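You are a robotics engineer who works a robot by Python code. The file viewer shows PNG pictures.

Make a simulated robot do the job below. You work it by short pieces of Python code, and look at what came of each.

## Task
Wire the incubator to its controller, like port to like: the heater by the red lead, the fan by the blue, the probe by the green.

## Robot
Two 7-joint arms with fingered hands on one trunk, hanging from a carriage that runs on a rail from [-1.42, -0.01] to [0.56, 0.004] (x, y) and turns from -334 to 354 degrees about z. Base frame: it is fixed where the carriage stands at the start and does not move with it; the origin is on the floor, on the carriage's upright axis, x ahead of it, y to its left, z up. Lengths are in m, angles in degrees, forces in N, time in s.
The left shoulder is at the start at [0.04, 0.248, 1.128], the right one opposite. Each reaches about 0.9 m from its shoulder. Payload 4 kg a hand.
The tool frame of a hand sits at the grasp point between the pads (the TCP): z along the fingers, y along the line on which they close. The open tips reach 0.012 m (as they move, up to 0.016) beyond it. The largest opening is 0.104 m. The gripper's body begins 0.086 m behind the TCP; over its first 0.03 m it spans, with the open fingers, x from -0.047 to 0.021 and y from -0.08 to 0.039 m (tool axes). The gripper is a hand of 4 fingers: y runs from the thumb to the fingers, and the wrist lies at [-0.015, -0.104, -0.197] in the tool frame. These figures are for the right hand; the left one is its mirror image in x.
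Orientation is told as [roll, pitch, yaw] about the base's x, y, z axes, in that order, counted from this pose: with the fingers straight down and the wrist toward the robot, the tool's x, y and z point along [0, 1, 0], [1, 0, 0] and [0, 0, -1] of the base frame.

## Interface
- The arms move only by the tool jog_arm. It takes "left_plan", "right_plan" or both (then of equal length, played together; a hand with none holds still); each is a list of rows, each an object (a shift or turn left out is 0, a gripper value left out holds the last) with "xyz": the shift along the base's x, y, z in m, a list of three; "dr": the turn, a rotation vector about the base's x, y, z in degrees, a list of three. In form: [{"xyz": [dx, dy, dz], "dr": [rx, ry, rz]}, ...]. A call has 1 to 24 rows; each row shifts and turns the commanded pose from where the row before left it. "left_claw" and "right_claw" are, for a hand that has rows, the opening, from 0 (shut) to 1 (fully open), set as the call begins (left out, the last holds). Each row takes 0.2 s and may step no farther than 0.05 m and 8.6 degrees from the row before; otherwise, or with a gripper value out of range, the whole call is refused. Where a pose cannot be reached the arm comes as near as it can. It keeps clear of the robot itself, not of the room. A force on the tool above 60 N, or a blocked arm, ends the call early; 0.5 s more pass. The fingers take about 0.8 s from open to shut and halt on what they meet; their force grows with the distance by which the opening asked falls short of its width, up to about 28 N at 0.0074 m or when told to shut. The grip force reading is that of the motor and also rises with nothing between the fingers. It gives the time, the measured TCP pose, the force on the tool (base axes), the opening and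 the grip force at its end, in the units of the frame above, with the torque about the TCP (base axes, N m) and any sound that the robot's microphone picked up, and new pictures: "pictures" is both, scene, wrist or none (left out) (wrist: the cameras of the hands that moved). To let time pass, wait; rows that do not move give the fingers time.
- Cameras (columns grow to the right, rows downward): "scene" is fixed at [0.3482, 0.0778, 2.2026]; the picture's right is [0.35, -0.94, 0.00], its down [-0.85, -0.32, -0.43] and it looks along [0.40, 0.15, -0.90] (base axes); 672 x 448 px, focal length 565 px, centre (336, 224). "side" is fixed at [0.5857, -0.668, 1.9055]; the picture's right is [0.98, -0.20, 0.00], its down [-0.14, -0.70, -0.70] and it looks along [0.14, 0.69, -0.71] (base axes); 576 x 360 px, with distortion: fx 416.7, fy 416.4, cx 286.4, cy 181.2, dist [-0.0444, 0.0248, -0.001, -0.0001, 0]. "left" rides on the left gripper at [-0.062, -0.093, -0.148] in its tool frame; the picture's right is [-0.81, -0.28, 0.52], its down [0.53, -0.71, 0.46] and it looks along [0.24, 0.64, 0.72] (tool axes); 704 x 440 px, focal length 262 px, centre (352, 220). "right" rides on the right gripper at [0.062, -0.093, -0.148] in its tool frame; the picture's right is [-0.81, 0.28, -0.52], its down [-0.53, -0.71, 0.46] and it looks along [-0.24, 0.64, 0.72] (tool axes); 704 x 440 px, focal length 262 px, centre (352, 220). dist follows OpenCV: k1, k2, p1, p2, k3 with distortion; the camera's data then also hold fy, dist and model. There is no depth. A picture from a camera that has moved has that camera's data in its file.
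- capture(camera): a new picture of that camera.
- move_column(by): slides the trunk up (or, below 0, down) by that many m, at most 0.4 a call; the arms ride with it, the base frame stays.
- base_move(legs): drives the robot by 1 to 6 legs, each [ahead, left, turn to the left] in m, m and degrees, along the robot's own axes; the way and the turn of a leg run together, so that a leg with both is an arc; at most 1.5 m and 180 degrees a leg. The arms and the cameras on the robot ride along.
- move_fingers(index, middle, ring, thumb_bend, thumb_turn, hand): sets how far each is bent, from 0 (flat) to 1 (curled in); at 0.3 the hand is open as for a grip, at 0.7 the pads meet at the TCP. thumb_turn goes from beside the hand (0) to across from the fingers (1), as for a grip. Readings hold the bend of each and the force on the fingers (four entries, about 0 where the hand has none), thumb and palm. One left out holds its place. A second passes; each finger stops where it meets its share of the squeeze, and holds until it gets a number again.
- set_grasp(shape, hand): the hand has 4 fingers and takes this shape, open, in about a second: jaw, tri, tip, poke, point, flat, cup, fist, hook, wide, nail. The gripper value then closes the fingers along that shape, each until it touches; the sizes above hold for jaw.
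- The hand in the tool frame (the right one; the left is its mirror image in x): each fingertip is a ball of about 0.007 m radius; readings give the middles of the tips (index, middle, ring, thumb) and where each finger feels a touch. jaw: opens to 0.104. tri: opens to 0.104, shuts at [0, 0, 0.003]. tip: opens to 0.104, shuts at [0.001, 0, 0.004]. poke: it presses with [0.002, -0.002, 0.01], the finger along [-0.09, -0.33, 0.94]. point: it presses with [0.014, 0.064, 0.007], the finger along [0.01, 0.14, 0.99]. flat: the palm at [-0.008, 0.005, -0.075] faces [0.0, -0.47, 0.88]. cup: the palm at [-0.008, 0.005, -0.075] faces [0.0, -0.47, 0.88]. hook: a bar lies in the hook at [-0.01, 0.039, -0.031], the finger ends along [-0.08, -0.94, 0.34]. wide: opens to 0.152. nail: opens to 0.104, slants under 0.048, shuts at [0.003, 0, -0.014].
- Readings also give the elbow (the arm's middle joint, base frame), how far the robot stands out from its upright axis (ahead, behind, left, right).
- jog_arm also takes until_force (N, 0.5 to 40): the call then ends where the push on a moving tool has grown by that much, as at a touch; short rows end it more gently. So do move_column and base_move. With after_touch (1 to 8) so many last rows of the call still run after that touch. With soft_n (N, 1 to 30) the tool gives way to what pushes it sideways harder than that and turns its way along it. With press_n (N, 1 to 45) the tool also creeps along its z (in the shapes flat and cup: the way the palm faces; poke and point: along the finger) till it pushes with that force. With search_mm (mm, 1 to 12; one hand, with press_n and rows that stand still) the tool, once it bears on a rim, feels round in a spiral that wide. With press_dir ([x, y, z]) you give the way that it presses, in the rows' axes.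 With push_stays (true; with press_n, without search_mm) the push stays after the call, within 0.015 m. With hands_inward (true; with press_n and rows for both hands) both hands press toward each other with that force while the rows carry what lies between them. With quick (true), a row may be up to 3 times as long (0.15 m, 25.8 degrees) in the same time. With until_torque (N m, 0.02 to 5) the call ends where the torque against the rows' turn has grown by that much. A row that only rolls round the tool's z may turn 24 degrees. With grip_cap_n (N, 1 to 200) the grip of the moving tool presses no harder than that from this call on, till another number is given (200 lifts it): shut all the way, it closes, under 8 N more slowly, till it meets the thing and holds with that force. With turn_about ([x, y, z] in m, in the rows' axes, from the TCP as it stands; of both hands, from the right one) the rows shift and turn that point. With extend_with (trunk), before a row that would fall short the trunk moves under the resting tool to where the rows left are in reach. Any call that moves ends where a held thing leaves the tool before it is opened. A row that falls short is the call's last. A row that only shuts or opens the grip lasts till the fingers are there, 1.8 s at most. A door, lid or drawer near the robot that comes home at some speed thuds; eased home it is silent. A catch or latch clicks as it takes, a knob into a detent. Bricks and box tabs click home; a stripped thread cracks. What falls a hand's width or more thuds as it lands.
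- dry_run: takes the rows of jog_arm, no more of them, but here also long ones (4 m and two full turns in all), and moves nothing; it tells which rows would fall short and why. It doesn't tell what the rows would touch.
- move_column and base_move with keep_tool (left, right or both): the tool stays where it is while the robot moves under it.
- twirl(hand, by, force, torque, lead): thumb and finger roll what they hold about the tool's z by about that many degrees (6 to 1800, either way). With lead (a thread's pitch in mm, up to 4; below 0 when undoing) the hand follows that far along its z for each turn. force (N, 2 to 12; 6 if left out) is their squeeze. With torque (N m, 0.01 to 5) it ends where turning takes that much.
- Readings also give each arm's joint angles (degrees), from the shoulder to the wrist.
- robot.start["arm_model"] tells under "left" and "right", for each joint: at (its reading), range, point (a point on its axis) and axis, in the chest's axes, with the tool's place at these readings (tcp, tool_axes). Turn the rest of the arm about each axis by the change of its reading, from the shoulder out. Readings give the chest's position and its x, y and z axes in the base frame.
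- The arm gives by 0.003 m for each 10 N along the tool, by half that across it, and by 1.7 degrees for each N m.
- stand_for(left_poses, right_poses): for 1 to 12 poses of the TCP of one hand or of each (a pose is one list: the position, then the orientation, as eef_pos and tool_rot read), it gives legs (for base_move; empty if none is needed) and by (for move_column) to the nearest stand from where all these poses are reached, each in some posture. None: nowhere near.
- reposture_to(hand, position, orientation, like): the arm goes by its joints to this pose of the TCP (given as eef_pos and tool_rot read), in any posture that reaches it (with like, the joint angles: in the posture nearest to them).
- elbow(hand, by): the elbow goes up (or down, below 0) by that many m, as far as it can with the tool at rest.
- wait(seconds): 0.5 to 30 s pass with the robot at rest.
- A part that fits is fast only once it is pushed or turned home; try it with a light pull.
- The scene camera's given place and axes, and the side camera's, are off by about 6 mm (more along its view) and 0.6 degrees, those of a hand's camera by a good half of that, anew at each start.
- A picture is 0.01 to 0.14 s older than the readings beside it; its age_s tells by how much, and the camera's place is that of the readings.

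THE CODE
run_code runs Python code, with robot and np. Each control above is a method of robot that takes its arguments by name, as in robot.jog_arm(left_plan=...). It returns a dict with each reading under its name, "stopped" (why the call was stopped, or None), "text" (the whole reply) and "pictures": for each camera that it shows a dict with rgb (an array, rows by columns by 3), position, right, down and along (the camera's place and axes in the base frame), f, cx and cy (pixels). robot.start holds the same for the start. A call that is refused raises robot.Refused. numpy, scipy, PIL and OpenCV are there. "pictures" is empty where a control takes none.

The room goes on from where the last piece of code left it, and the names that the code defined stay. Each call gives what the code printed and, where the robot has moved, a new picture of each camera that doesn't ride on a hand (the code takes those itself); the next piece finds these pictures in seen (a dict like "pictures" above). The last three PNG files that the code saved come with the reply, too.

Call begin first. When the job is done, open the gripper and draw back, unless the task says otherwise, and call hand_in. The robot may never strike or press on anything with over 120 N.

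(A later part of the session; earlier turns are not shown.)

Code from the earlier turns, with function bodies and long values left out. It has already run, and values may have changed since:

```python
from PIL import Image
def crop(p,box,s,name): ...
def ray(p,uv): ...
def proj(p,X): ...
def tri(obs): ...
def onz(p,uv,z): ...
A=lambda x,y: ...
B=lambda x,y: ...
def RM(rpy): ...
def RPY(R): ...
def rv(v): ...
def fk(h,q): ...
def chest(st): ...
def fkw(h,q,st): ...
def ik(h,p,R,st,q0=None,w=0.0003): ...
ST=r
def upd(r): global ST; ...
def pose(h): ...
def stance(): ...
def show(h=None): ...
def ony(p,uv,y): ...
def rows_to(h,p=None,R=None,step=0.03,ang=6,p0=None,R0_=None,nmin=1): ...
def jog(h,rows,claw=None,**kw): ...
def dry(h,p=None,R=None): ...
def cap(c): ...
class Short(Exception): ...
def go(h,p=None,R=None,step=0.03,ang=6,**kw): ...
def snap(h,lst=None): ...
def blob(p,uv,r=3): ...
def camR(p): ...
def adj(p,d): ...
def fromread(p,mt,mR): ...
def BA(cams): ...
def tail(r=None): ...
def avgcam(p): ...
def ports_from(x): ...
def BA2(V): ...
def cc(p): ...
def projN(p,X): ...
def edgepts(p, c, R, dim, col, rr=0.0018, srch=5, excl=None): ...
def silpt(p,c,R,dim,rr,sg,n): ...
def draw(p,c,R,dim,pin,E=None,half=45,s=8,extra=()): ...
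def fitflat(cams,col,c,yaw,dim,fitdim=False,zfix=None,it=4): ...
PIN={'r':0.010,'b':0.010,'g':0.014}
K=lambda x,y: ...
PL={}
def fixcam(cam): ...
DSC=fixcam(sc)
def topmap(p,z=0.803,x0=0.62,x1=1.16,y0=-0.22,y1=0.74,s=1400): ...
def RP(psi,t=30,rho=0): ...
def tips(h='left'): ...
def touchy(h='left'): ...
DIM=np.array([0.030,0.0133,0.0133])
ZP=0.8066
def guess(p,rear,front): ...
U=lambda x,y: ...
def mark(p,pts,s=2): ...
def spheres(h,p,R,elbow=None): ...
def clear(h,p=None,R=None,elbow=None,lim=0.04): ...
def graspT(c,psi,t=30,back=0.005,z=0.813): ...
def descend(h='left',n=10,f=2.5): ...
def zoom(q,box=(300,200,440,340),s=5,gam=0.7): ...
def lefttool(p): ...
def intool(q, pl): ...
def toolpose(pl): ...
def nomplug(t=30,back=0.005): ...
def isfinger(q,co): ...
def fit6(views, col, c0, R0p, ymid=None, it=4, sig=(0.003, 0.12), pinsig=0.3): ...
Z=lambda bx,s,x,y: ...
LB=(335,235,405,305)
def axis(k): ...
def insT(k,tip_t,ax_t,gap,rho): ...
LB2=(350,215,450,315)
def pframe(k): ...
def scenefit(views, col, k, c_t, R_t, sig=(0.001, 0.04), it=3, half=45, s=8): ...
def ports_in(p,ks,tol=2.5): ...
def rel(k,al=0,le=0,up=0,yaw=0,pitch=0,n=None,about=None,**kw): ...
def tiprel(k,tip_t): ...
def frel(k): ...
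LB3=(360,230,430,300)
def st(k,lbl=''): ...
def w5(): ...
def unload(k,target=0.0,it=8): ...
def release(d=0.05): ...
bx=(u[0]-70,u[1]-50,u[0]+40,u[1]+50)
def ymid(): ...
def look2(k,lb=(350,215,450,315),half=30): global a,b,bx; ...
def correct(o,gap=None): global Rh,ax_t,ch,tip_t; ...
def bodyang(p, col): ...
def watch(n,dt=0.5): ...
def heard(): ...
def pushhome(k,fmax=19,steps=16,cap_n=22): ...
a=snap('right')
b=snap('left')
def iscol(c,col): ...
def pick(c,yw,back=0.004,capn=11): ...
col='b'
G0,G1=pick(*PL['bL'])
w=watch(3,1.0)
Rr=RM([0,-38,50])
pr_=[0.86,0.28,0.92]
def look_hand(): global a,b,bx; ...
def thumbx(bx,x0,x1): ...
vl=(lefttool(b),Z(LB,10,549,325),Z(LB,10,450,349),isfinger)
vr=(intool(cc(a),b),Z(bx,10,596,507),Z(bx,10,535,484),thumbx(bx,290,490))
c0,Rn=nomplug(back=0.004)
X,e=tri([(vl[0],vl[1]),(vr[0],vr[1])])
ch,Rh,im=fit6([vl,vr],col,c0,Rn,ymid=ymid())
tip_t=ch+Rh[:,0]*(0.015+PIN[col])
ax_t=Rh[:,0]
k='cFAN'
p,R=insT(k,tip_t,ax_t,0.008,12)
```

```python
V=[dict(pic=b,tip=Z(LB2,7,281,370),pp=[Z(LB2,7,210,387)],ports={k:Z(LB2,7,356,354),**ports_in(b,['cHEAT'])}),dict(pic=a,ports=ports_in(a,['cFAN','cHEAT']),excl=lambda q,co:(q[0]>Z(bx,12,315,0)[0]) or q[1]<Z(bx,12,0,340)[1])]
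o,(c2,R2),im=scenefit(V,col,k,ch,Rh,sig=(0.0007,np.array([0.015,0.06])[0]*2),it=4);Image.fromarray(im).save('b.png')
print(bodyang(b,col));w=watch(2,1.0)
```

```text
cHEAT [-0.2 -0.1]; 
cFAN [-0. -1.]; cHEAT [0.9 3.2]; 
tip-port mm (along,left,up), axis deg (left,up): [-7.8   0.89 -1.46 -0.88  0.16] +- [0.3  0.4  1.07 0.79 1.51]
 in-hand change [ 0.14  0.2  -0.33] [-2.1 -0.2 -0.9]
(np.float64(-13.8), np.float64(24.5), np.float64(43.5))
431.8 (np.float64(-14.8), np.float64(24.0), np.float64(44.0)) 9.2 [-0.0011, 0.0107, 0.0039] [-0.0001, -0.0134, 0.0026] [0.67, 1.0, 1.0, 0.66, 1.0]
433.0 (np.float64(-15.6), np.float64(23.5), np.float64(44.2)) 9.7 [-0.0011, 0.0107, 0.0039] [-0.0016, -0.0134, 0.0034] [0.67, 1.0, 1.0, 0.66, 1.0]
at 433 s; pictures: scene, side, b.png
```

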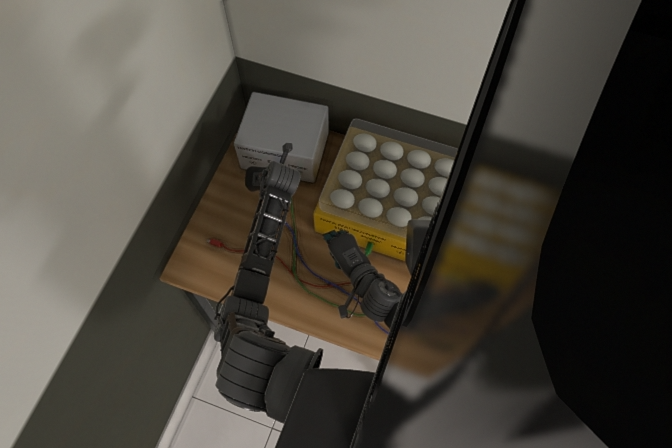

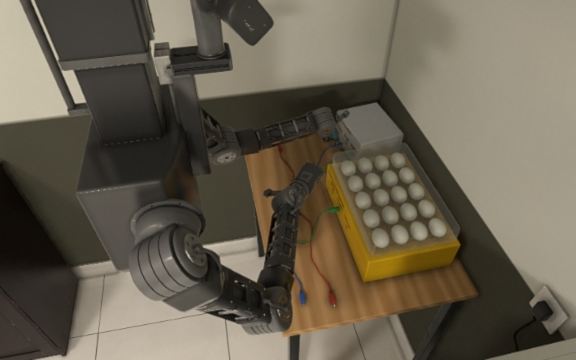

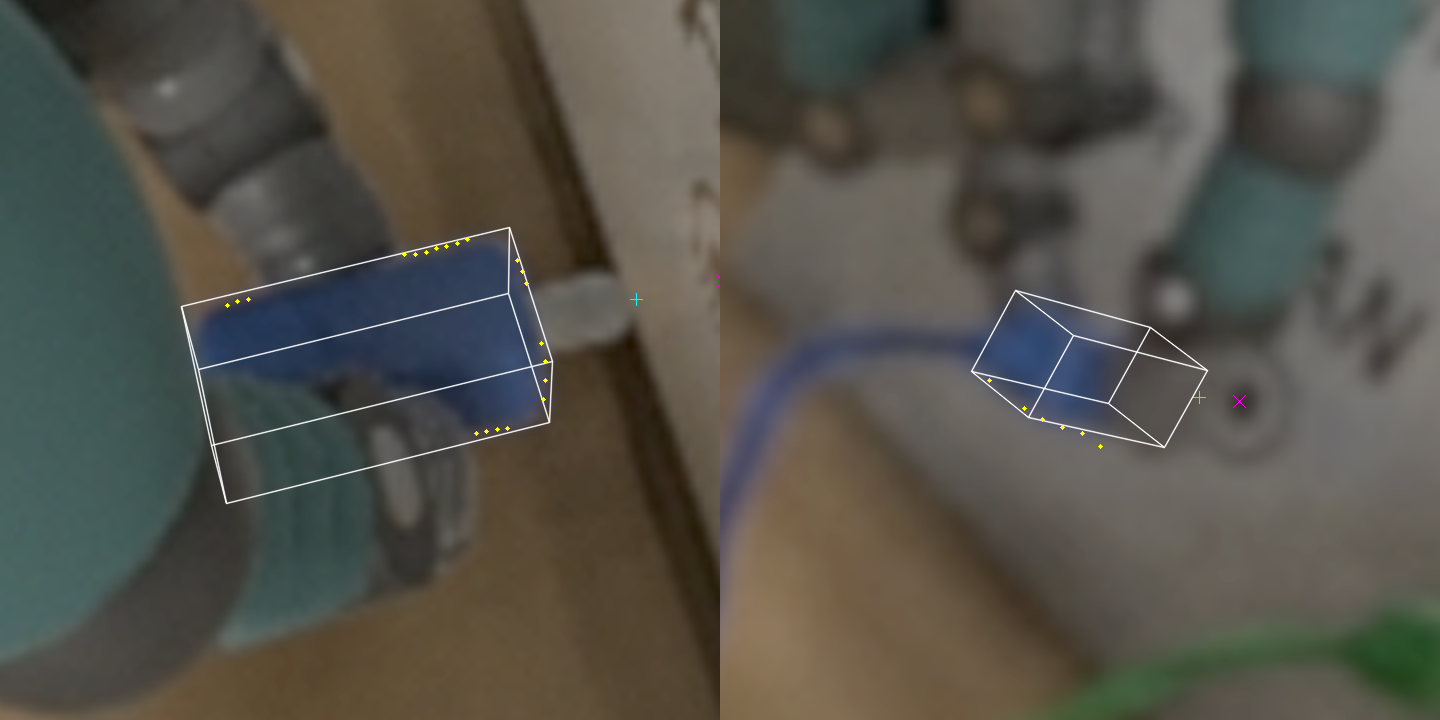

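```python
def tipv(p):
    s,y,x=bodyang(p,col);return y+np.tan(np.radians(s))*(14 if col!='g' else 20)
def feed(o,bref,up=None,depth=8,f=3):
    global ch,Rh,tip_t
    ch,Rh=c2,R2;tip_t=ch+Rh[:,0]*(0.015+PIN[col])
    ref=tipv(bref);done=0.0
    rel(k,al=-2.5-o[0],le=-o[1],up=-(o[2] if up is None else up),until_force=2.5)
    for i in range(4):
        w5();p=cap('left');d=(ref-tipv(p))*0.76*0.96/0.93;print('drift left mm',round(d,2),tiprel(k,tip_t))
        if abs(d-done)<0.4: break
        rel(k,le=-(d-done));done=d
    r=rel(k,al=2.5+depth,n=12,until_force=f);st(k);print(r['stopped'])
    q=snap('left');st(k);r_=cap('right')
    Image.fromarray(np.hstack([zoom(p,LB3,8),zoom(q,LB3,8),zoom(r_,bx,10)[:560]])).save('a.png');return q
b=feed(o,b,up=-0.6,depth=6)
```

```text
drift left mm 1.82 [-2.6 -0.4 -1.8]
drift left mm 1.67 [-3.2 -2.8 -1.8]
 [ 2.4 -1.2 -0.5] [-1.2 -0.5  0.4] grip 18.8 w 0.0098 tq [-0.01, -0.01, -0.02] []
stopped in row 11 (left hand): the force on the tool changed by as much as was asked; the commanded pose now lies on the row's line, as far along as the tool got
 [ 2.2 -1.3 -0.6] [-0.6  0.1 -0.3] grip 8.8 w 0.0093 tq [0.0, -0.02, 0.0] []
at 439 s; pictures: scene, side, a.png
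```

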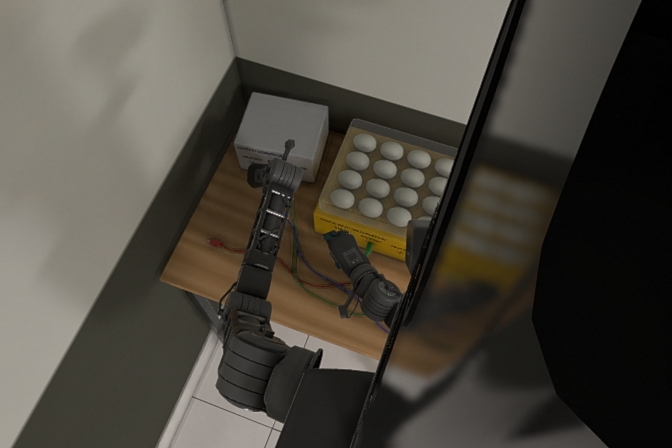

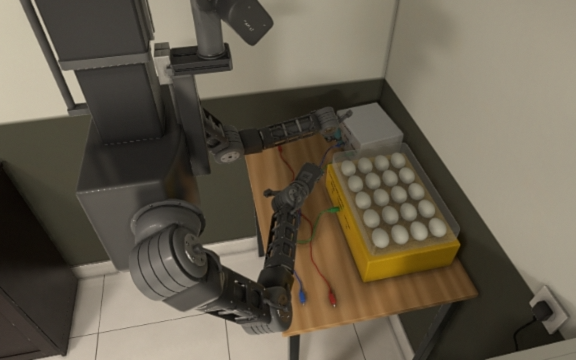

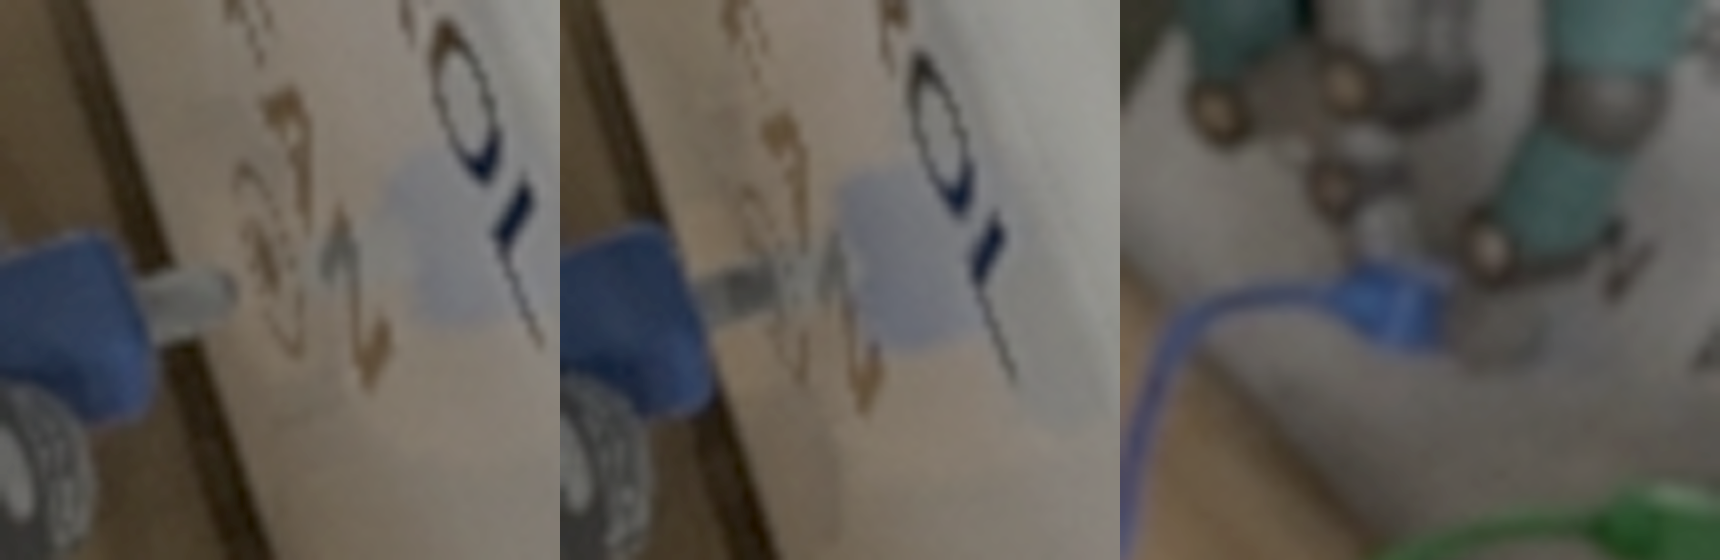

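```python
print(pushhome(k,steps=11,fmax=18))
b=cap('left');a=cap('right')
Image.fromarray(np.hstack([zoom(b,(340,230,420,300),10),zoom(a,(bx[0],bx[1]-5,bx[2],bx[3]+5),10)])).save('a.png')
```

```text
push [ 3.9 -2.8  0.5] [-2.   0.1 -0.3] grip 17.5 w 0.0097 tq [0.01, 0.02, -0.04] []
push [ 4.8 -1.9 -1.7] [-4.8  0.1  0.8] grip 21.9 w 0.0097 tq [0.01, -0.02, -0.02] []
push [ 5.  -2.2 -1.9] [-6.6 -0.2  0.9] grip 21.6 w 0.0097 tq [-0.02, -0.02, 0.01] []
push [ 5.7 -1.9 -1.7] [-8.2  0.5  1.4] grip 22.0 w 0.0096 tq [-0.01, -0.01, 0.0] []
push [ 6.5 -1.9 -1.7] [-10.7  -0.1   1.2] grip 22.4 w 0.0097 tq [-0.02, 0.02, -0.07] []
push [ 7.1 -1.8 -2.5] [-12.3  -0.2   2.2] grip 22.0 w 0.0097 tq [-0.02, -0.03, 0.02] []
!! [ 9.  -1.8 -0.4] [-9.8  0.5  1.5] grip 21.9 w 0.0097 tq [-0.01, 0.05, 0.01] ['heard: snap']
push [ 8.8 -1.8 -0.5] [-8.3 -0.4  1.5] grip 21.4 w 0.0097 tq [-0.02, 0.02, 0.0] []
push [ 9.2 -1.7 -0.6] [-12.4  -1.9   3.6] grip 21.9 w 0.0097 tq [0.0, -0.02, 0.0] []
push [ 9.4 -1.9 -0.1] [-12.7   0.9   1.4] grip 20.9 w 0.0097 tq [0.02, 0.05, 0.01] []
push [11.5 -2.2 -0.3] [-14.5  -0.5   1.8] grip 22.1 w 0.0097 tq [-0.04, 0.04, -0.02] []
push [11.9 -2.2 -0.4] [-17.3  -0.2   2.9] grip 22.0 w 0.0097 tq [-0.03, 0.03, 0.0] []
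True
at 452 s; pictures: scene, side, a.png
```

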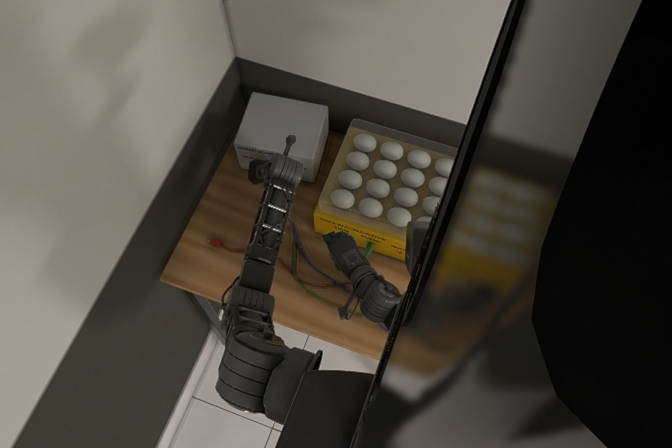

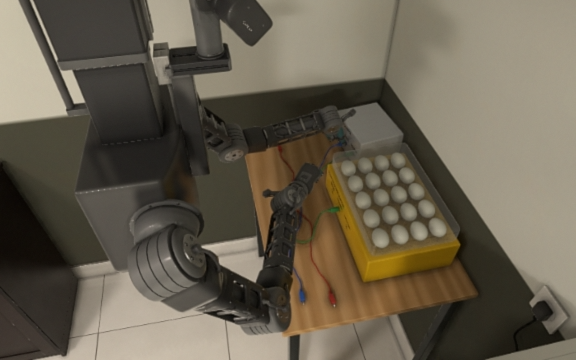

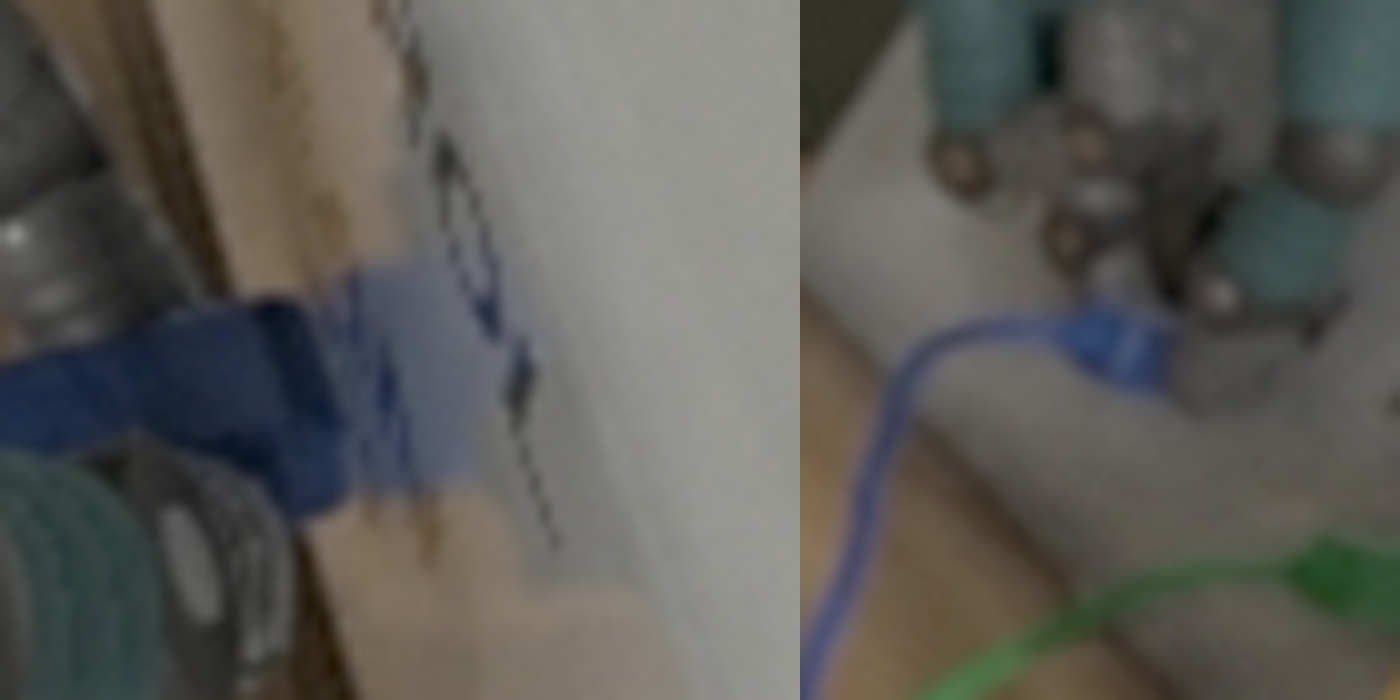

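```python
unload(k);unload(k,2.5);unload(k)
release()
go('left',[0.97,0.54,0.94],RM([-20,0,65]))
b=snap('left');crop(b,(0,0,704,440),2,'b.png');print(ports_in(b,['cHEAT']))
go('right',[0.84,0.10,0.95],[0,-25,35]);go('right',[0.82,-0.12,0.93],[0,-5,15])
a=snap('right');crop(a,(0,0,704,440),2,'a.png');Image.fromarray(topmap(adj(cap('scene'),DSC))).save('c.png')
```

```text
unloaded to 0.0 [10.2 -1.9  0.7] [ 0.9  0.2 -0.2] grip 10.0 w 0.0101 tq [-0.01, -0.01, -0.02] []
unloaded to 2.5 [ 8.3 -0.4  1.3] [ 2.  -0.3 -0.3] grip 15.2 w 0.0108 tq [-0.03, 0.0, 0.03] []
unloaded to 0.0 [10.1 -1.1  0.4] [-0.2  0.7 -0.1] grip 9.4 w 0.0107 tq [0.0, 0.0, -0.03] []
{'left_force': [0.6, 0.4, 0.1], 'left_mean force': [0.19, -0.15, -0.05], 'left_torque': [-0.01, 0.0, -0.02], 'left_grip_width': 0.0308, 'left_grasp_force': 0.1, 'left_finger forces': [0.0, 0.0, 0.1, 0.1, 0.1, 0.0], 'left_fingertips': [[0.0, 0.0222, 0.0044], [0.0089, -0.0042, -0.0485], [0.0245, -0.0071, -0.0562], [0.0005, -0.0219, 0.0027]]}
left pos [1.0174, 0.5202, 0.8985] rot [-27.3, 11.9, 99.9] F [-0.9, 1.2, 0.4] w 0.0308 g 0.1 q [16.2, 22.6, 5.5, 83.6, -7.2, -80.3, 103.3] elb [0.5788, 0.3778, 1.0355]
base [0.4291, 0.0051, 0.2] chest z 1.3158 stopped None
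cHEAT [ 0.2 -0.4]; 
{'cHEAT': array([396.0995, 238.1471])}
at 475 s; pictures: scene, side, b.png, a.png, c.png
```

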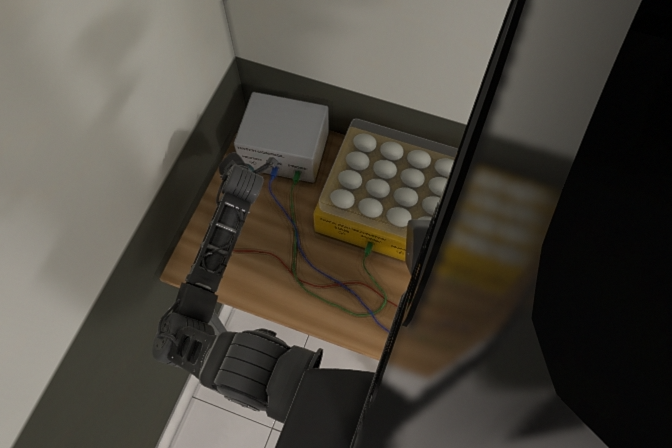

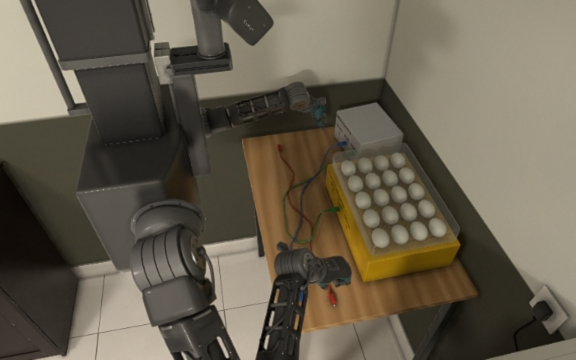

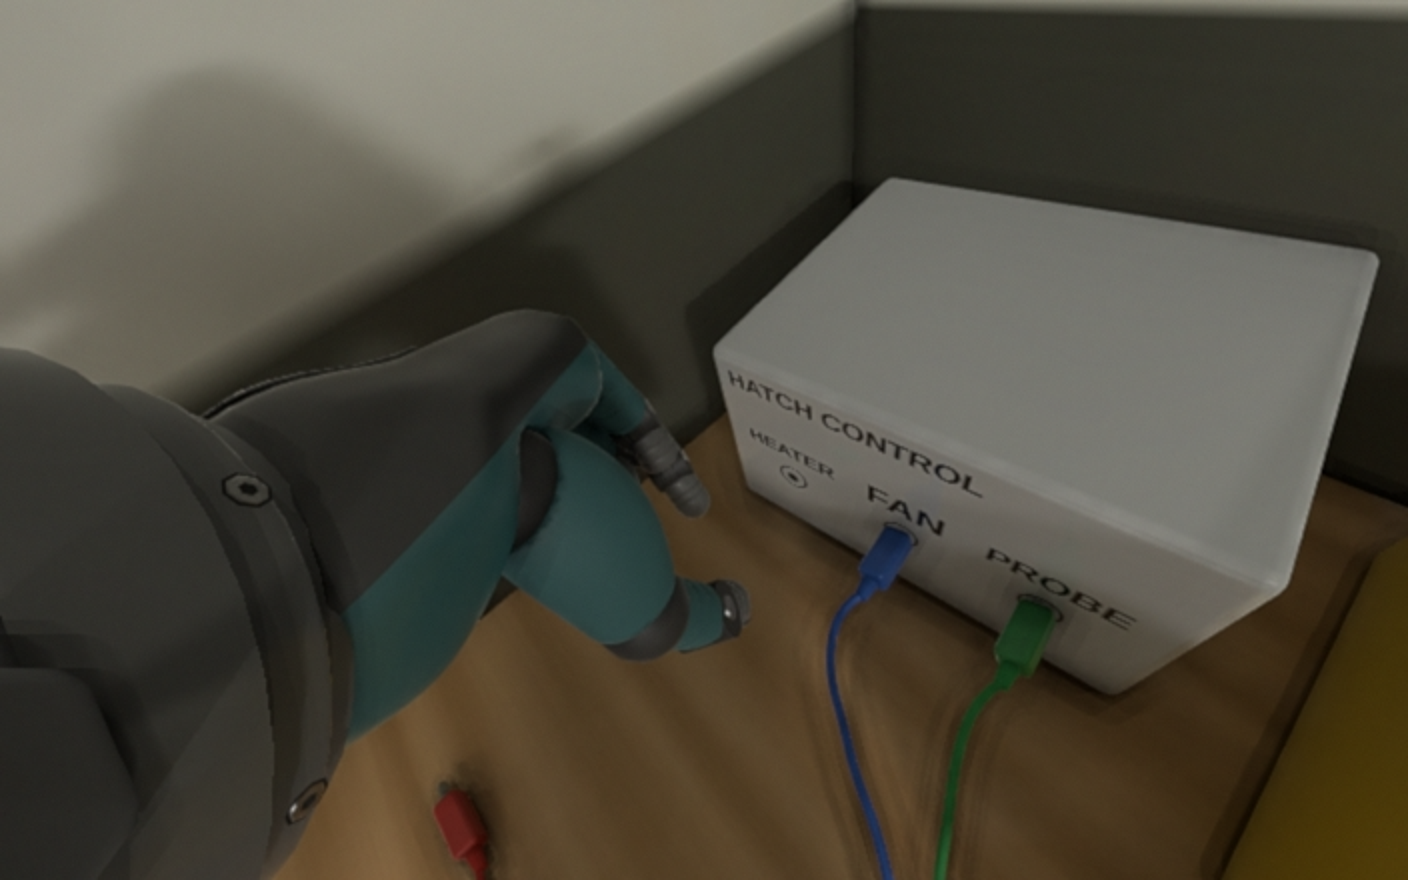

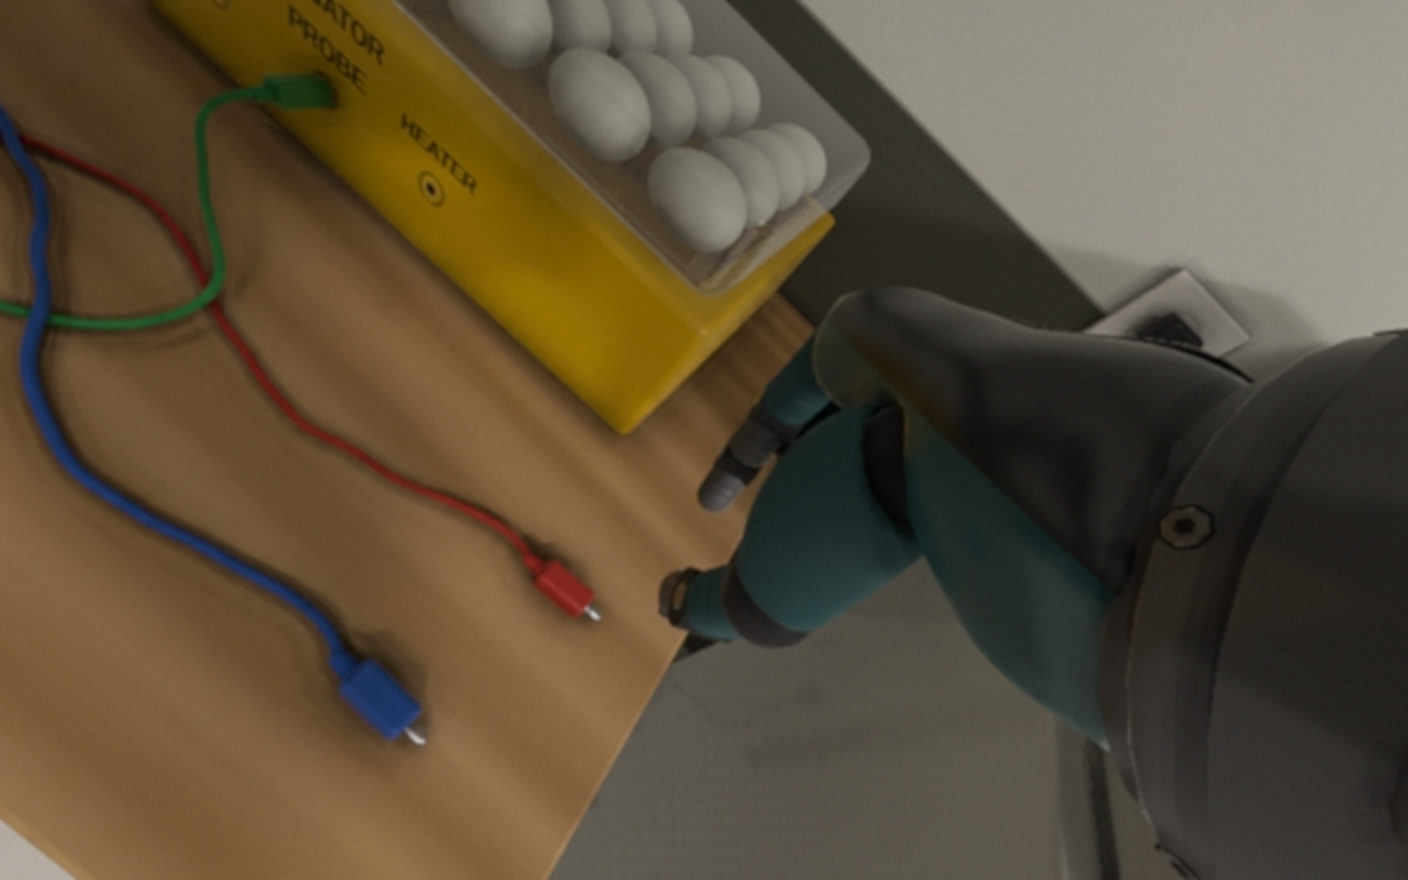

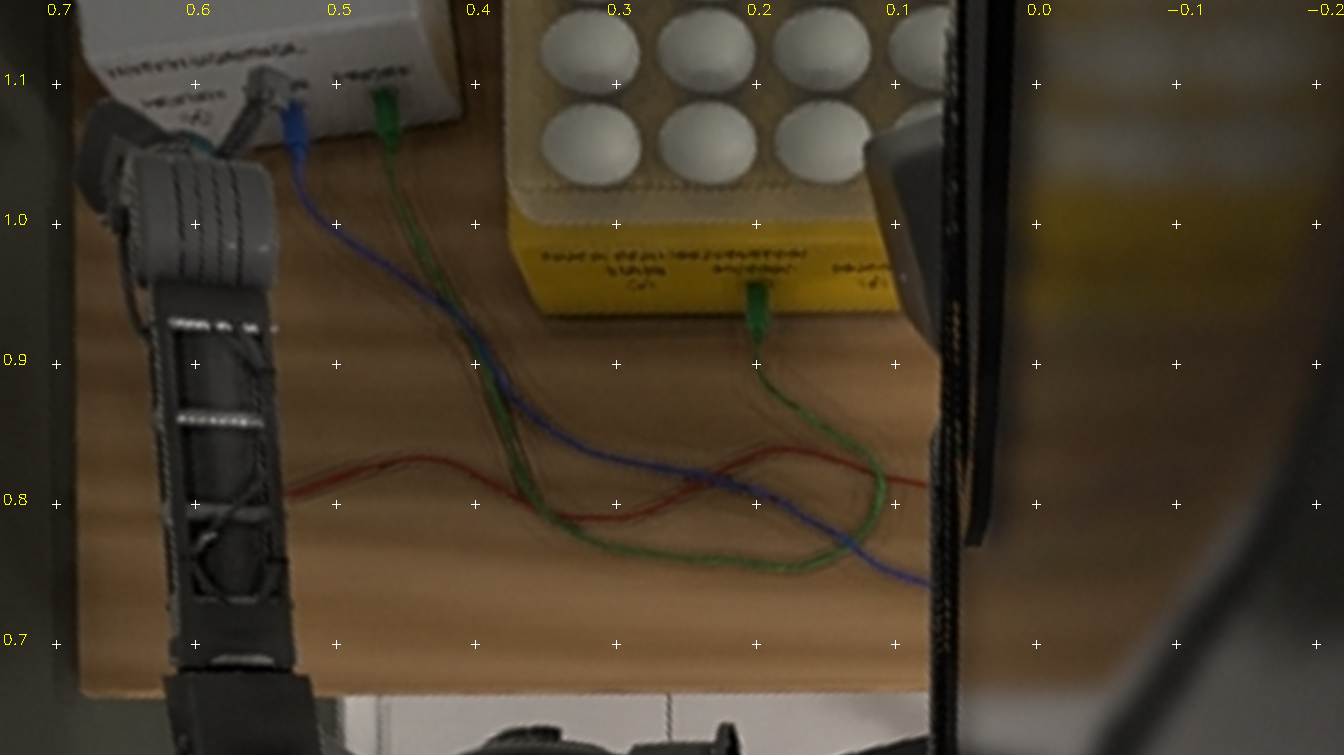

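```python
gp,gR=graspT(*PL['rL'],back=0.004)
go('left',[0.86,0.56,0.92],RP(20),ang=4);show('left')
print(dry('left',gp+[0,-0.03,0.06],gR),clear('left',gp,gR,[0.65,0.27,1.05]))
go('left',gp+[0,-0.03,0.06],gR,ang=4,step=0.02);show('left');print(clear('left'))
b=snap('left');c,yw,dm,im=fitflat([cc(b)],'r',*PL['rL'],DIM,zfix=ZP);print(c,yw,PL['rL'])
Image.fromarray(im[0]).save('a.png');crop(b,(0,0,704,440),2,'b.png')
```

```text
left pos [0.8591, 0.5627, 0.921] rot [-30.0, 0.2, 109.8] F [0.2, 0.5, 0.5] w 0.0308 g 0.1 q [-9.7, 21.9, 15.5, 111.1, -18.3, -87.4, 109.2] elb [0.4475, 0.3839, 1.0167]
base [0.4291, 0.005, 0.2] chest z 1.3158 stopped None
every row is in reach
left fingertips at the last pose, as now bent (base frame): [[0.787, 0.552, 0.87], [0.815, 0.52, 0.909], [0.818, 0.502, 0.909], [0.831, 0.554, 0.87]] []
left pos [0.8087, 0.5518, 0.874] rot [-30.2, -0.1, -177.5] F [0.5, 0.2, 0.3] w 0.0308 g 0.0 q [21.6, 0.6, 31.0, 77.9, -55.2, -115.1, 149.1] elb [0.6143, 0.2717, 1.0232]
base [0.4291, 0.0051, 0.2] chest z 1.3157 stopped None
[]
[0.8069 0.588  0.8066] 91.69162567609642 (array([0.8085, 0.5879, 0.8066]), np.float64(92.31527484588435))
at 483 s; pictures: scene, side, a.png, b.png
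```

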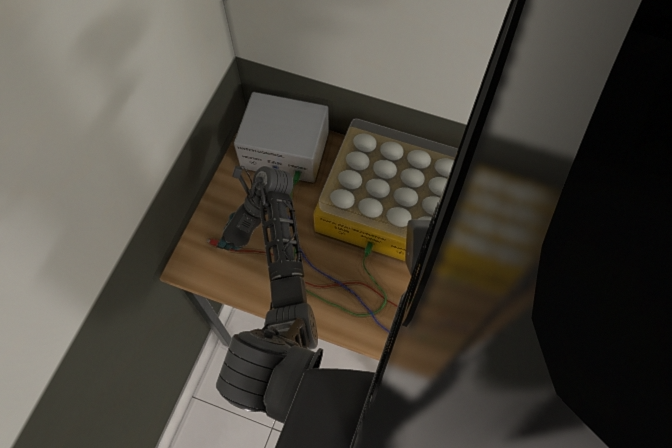

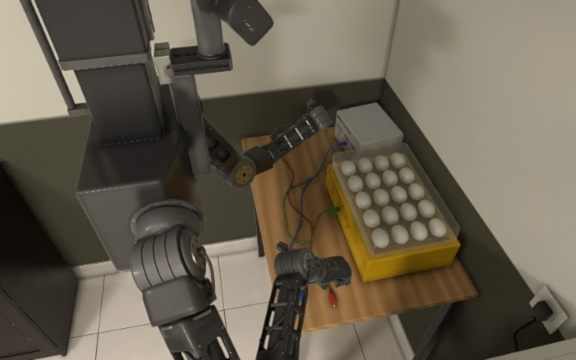

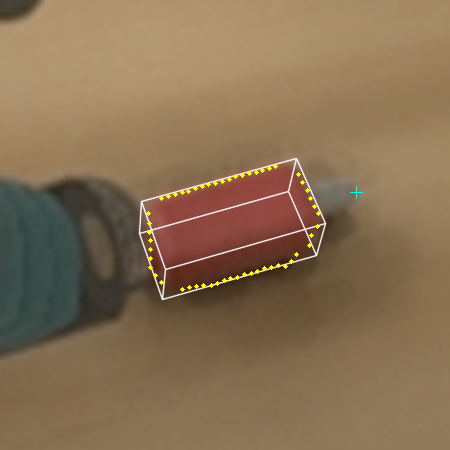

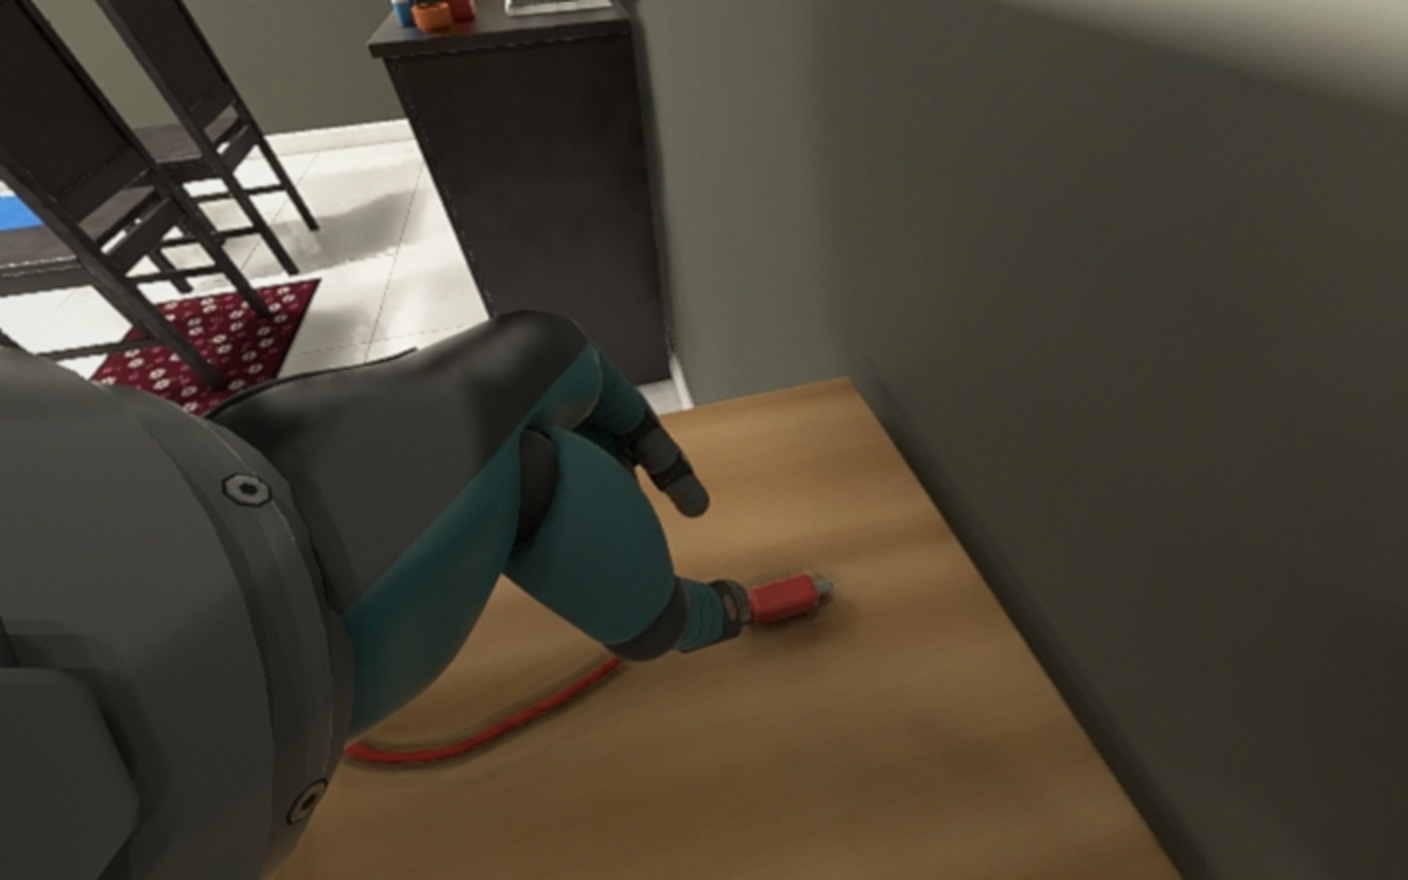

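```python
col='r';G0,G1=pick(np.array([0.8076,0.5882,ZP]),92.0,back=0.0045,capn=13)
```

```text
[]
left pos [0.807, 0.5826, 0.8124] rot [-29.8, 0.1, -178.0] F [-0.1, -0.8, 0.8] w 0.0247 g 10.8 q [23.2, 4.1, 34.5, 64.6, -51.9, -105.4, 154.8] elb [0.6181, 0.2932, 1.0303]
base [0.4291, 0.0051, 0.2] chest z 1.3157 stopped stopped in row 8 (left hand): the force on the tool changed by as much as was asked; the commanded pose now lies on the row's line, as far along as the tool got
{'left_force': [-0.1, -0.8, 0.8], 'left_torque': [0.02, 0.0, -0.02], 'left_grip_width': 0.0247, 'left_grasp_force': 10.8, 'left_finger forces': [3.6, 0.0, 0.0, 0.0, 3.6, 0.0], 'left_fingertips': [[-0.0005, 0.0132, 0.0021], [0.0093, -0.0054, -0.0507], [0.0254, -0.007, -0.0577], [-0.0006, -0.0118, 0.0007]], 'left_touch': [[-0.0009, 0.0072, 0.002], None, None, [-0.0003, -0.0059, 0.0012]]}
{'left_force': [-0.1, -0.1, 0.2], 'left_mean force': [0.06, -0.1, 0.38], 'left_torque': [-0.01, 0.04, -0.02], 'left_grip_width': 0.0196, 'left_grasp_force': 5.6, 'left_finger forces': [2.8, 0.0, 0.0, 0.0, 2.9, 0.0], 'left_fingertips': [[-0.001, 0.0136, 0.0031], [0.0075, -0.0031, -0.0587], [0.0245, -0.0037, -0.0656], [0.0006, -0.0124, 0.0019]], 'left_touch': [[-0.0006, 0.0088, 0.0026], None, None, [-0.0018, -0.0063, 0.0013]]}
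left pos [0.8065, 0.5838, 0.8353] rot [-29.7, 0.1, -178.0] F [-0.02, 0.11, 0.31] w 0.0196 g 5.7 q [22.9, 3.8, 34.0, 69.1, -52.7, -108.3, 151.7] elb [0.617, 0.2905, 1.0285]
base [0.4291, 0.0051, 0.2] chest z 1.3157 stopped None
{'left_force': [0.2, 0.4, 0.5], 'left_mean force': [-0.02, 0.11, 0.31], 'left_torque': [-0.02, -0.01, 0.03], 'left_grip_width': 0.0196, 'left_grasp_force': 5.7, 'left_finger forces': [2.8, 0.1, 0.0, 0.0, 2.8, 0.0], 'left_fingertips': [[-0.001, 0.0136, 0.0031], [0.0075, -0.0031, -0.0587], [0.0245, -0.0037, -0.0656], [0.0006, -0.0124, 0.0019]], 'left_touch': [[-0.0004, 0.0082, 0.0034], None, None, [0.0, -0.0056, 0.0028]]}
left joints allow a turn about the tool's z of: [220.0, -40.0]
at 491 s; pictures: scene, side, a.png
```

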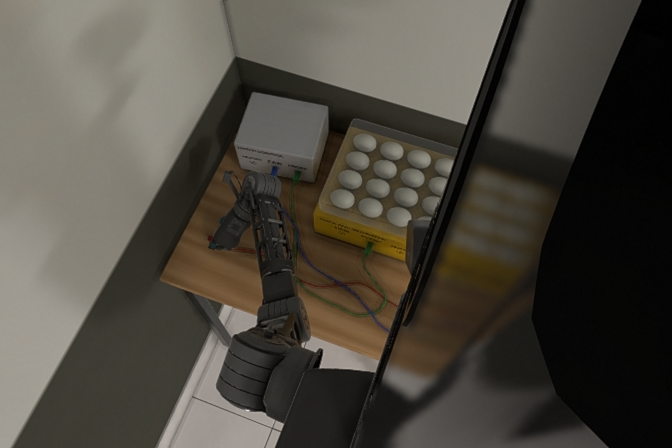

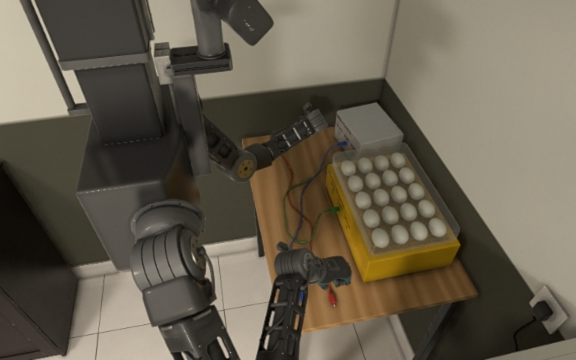

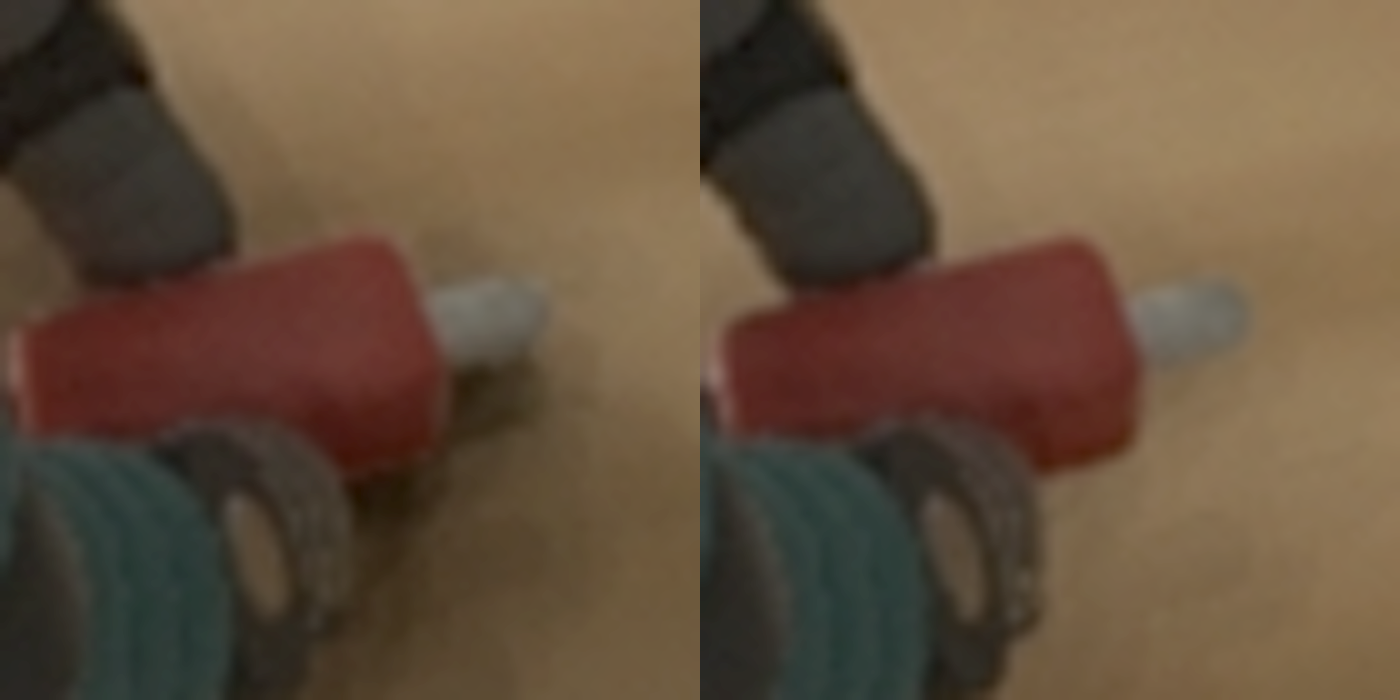

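```python
print(ST['left_bend'])
jog('left',[{'xyz':[0,0,-0.004]}]*4);descend(n=6,f=2)
jog('left',[{}]*5,claw=0.32);touchy();print(ST['left_bend'])
jog('left',[{'xyz':[0,-0.004,0.008]}]*6)
upd(robot.set_grasp(shape='tip',hand='left'));jog('left',[{}]*5,claw=0.28);touchy();print(ST['left_bend'])
b=snap('left');c,yw,dm,im=fitflat([cc(b)],'r',*PL['rL'],DIM,zfix=ZP);print(c,yw,PL['rL'])
Image.fromarray(im[0]).save('a.png')
```

```text
[0.66, 1.0, 1.0, 0.64, 1.0]
left pos [0.8069, 0.5831, 0.8111] rot [-29.8, 0.1, -178.0] F [-0.1, 0.0, 0.7] w 0.0194 g 5.8 q [23.4, 4.0, 34.6, 64.4, -52.2, -105.3, 154.8] elb [0.62, 0.2892, 1.0308]
base [0.4291, 0.0051, 0.2] chest z 1.3157 stopped stopped in row 6 (left hand): the force on the tool changed by as much as was asked; the commanded pose now lies on the row's line, as far along as the tool got
{'left_force': [-0.1, 0.0, 0.7], 'left_torque': [-0.04, 0.01, -0.03], 'left_grip_width': 0.0194, 'left_grasp_force': 5.8, 'left_finger forces': [3.1, 0.0, 0.0, 0.0, 2.8, 0.0], 'left_fingertips': [[-0.001, 0.0136, 0.0031], [0.0075, -0.0031, -0.0587], [0.0245, -0.0037, -0.0656], [-0.0008, -0.012, 0.0018]], 'left_touch': [[-0.0008, 0.0079, 0.0031], None, None, [-0.0012, -0.0063, 0.0021]]}
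{'left_force': [-0.2, -1.1, 2.6], 'left_mean force': [-0.61, -0.03, 1.36], 'left_torque': [0.02, -0.07, -0.05], 'left_grip_width': 0.0331, 'left_grasp_force': 0.0, 'left_finger forces': [0.1, 0.0, 0.1, 0.0, 3.1, 0.0], 'left_fingertips': [[0.0002, 0.0235, 0.0043], [0.0095, -0.0048, -0.0481], [0.0253, -0.0067, -0.0543], [0.0004, -0.025, 0.0034]], 'left_touch': [None, None, None, [0.0054, -0.0266, 0.0124]]}
[0.57, 0.93, 0.95, 0.58, 1.0]
{'left_force': [-0.3, 0.2, 0.1], 'left_mean force': [-0.05, -0.02, 0.1], 'left_torque': [0.0, 0.02, 0.0], 'left_grip_width': 0.0272, 'left_grasp_force': 0.0, 'left_finger forces': [0.1, 0.0, 0.1, 0.0, 0.0, 0.1], 'left_fingertips': [[0.0001, 0.0207, 0.0047], [0.0089, -0.0045, -0.0465], [0.0253, -0.0067, -0.0543], [-0.0001, -0.0228, 0.0028]]}
[0.58, 0.93, 0.95, 0.6, 1.0]
[0.8062 0.5942 0.8066] 94.00328979788036 (array([0.8085, 0.5879, 0.8066]), np.float64(92.31527484588435))
at 502 s; pictures: scene, side, a.png
```

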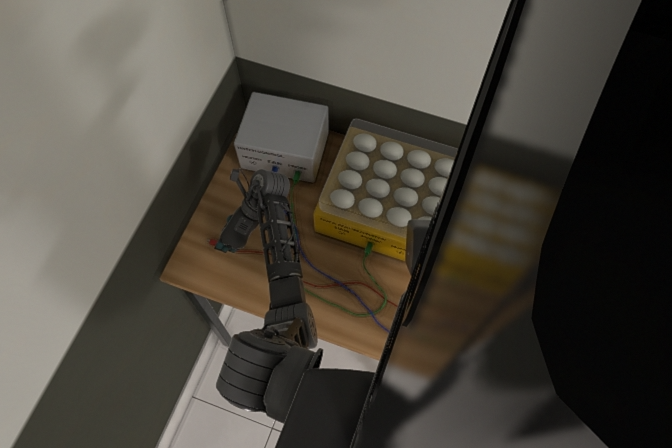

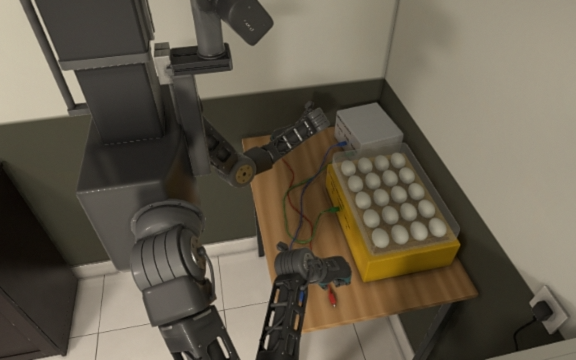

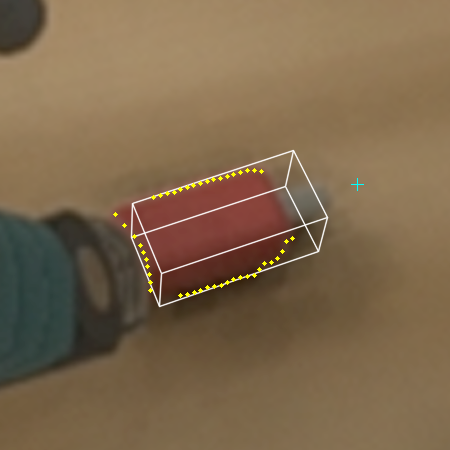

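```python
jog('left',[{'xyz':[0,-0.008,0]}]*2)
b=snap('left');c,yw,dm,im=fitflat([cc(b)],'r',[0.8072,0.588,ZP],92,DIM,zfix=ZP);print(c,yw)
Image.fromarray(im[0]).save('b.png')
assert abs(c[1]-0.588)<0.003
G0,G1=pick(c,yw,back=0.0045,capn=20)
```

```text
[0.8063 0.5881 0.8066] 91.15300842957583
[]
left pos [0.805, 0.5832, 0.8137] rot [-30.0, -0.1, -179.0] F [0.5, 0.4, -0.5] w 0.0272 g 0.0 q [22.6, 3.3, 34.7, 65.8, -53.1, -104.9, 153.8] elb [0.6158, 0.2868, 1.0294]
base [0.4291, 0.0051, 0.2] chest z 1.3157 stopped stopped in row 7 (left hand): the force on the tool changed by as much as was asked; the commanded pose now lies on the row's line, as far along as the tool got
{'left_force': [0.5, 0.4, -0.5], 'left_torque': [0.02, 0.0, 0.0], 'left_grip_width': 0.0272, 'left_grasp_force': 0.0, 'left_finger forces': [0.1, 0.0, 0.1, 0.1, 0.5, 0.0], 'left_fingertips': [[0.0001, 0.0207, 0.0047], [0.0089, -0.0045, -0.0465], [0.0253, -0.0067, -0.0543], [-0.0001, -0.0228, 0.0028]], 'left_touch': [None, None, None, [0.0044, -0.0244, 0.0122]]}
{'left_force': [0.6, 0.8, 0.3], 'left_mean force': [-0.07, -0.18, 0.42], 'left_torque': [-0.01, 0.02, 0.05], 'left_grip_width': 0.0094, 'left_grasp_force': 9.5, 'left_finger forces': [8.8, 0.1, 0.1, 0.0, 8.7, 0.1], 'left_fingertips': [[-0.001, 0.0105, 0.0039], [0.0088, -0.0023, -0.0594], [0.0255, -0.0053, -0.066], [-0.0019, -0.014, 0.0034]], 'left_touch': [[-0.0007, 0.0069, 0.0038], None, None, [-0.0018, -0.0067, 0.0034]]}
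left pos [0.8057, 0.5823, 0.8359] rot [-30.0, -0.1, -179.0] F [-0.14, 0.08, -0.05] w 0.0094 g 9.0 q [22.2, 2.9, 34.2, 70.4, -53.9, -107.8, 150.7] elb [0.6111, 0.2843, 1.0243]
base [0.4291, 0.0051, 0.2] chest z 1.3157 stopped None
{'left_force': [0.2, -0.3, -0.7], 'left_mean force': [-0.14, 0.08, -0.05], 'left_torque': [-0.01, 0.0, -0.04], 'left_grip_width': 0.0094, 'left_grasp_force': 9.0, 'left_finger forces': [8.8, 0.1, 0.0, 0.1, 8.8, 0.1], 'left_fingertips': [[-0.001, 0.0105, 0.0039], [0.0088, -0.0023, -0.0594], [0.0255, -0.0053, -0.066], [-0.0019, -0.014, 0.0034]], 'left_touch': [[-0.0012, 0.007, 0.0047], None, None, [-0.001, -0.0072, 0.0036]]}
left joints allow a turn about the tool's z of: [220.0, -50.0]
at 512 s; pictures: scene, side, b.png, a.png
```

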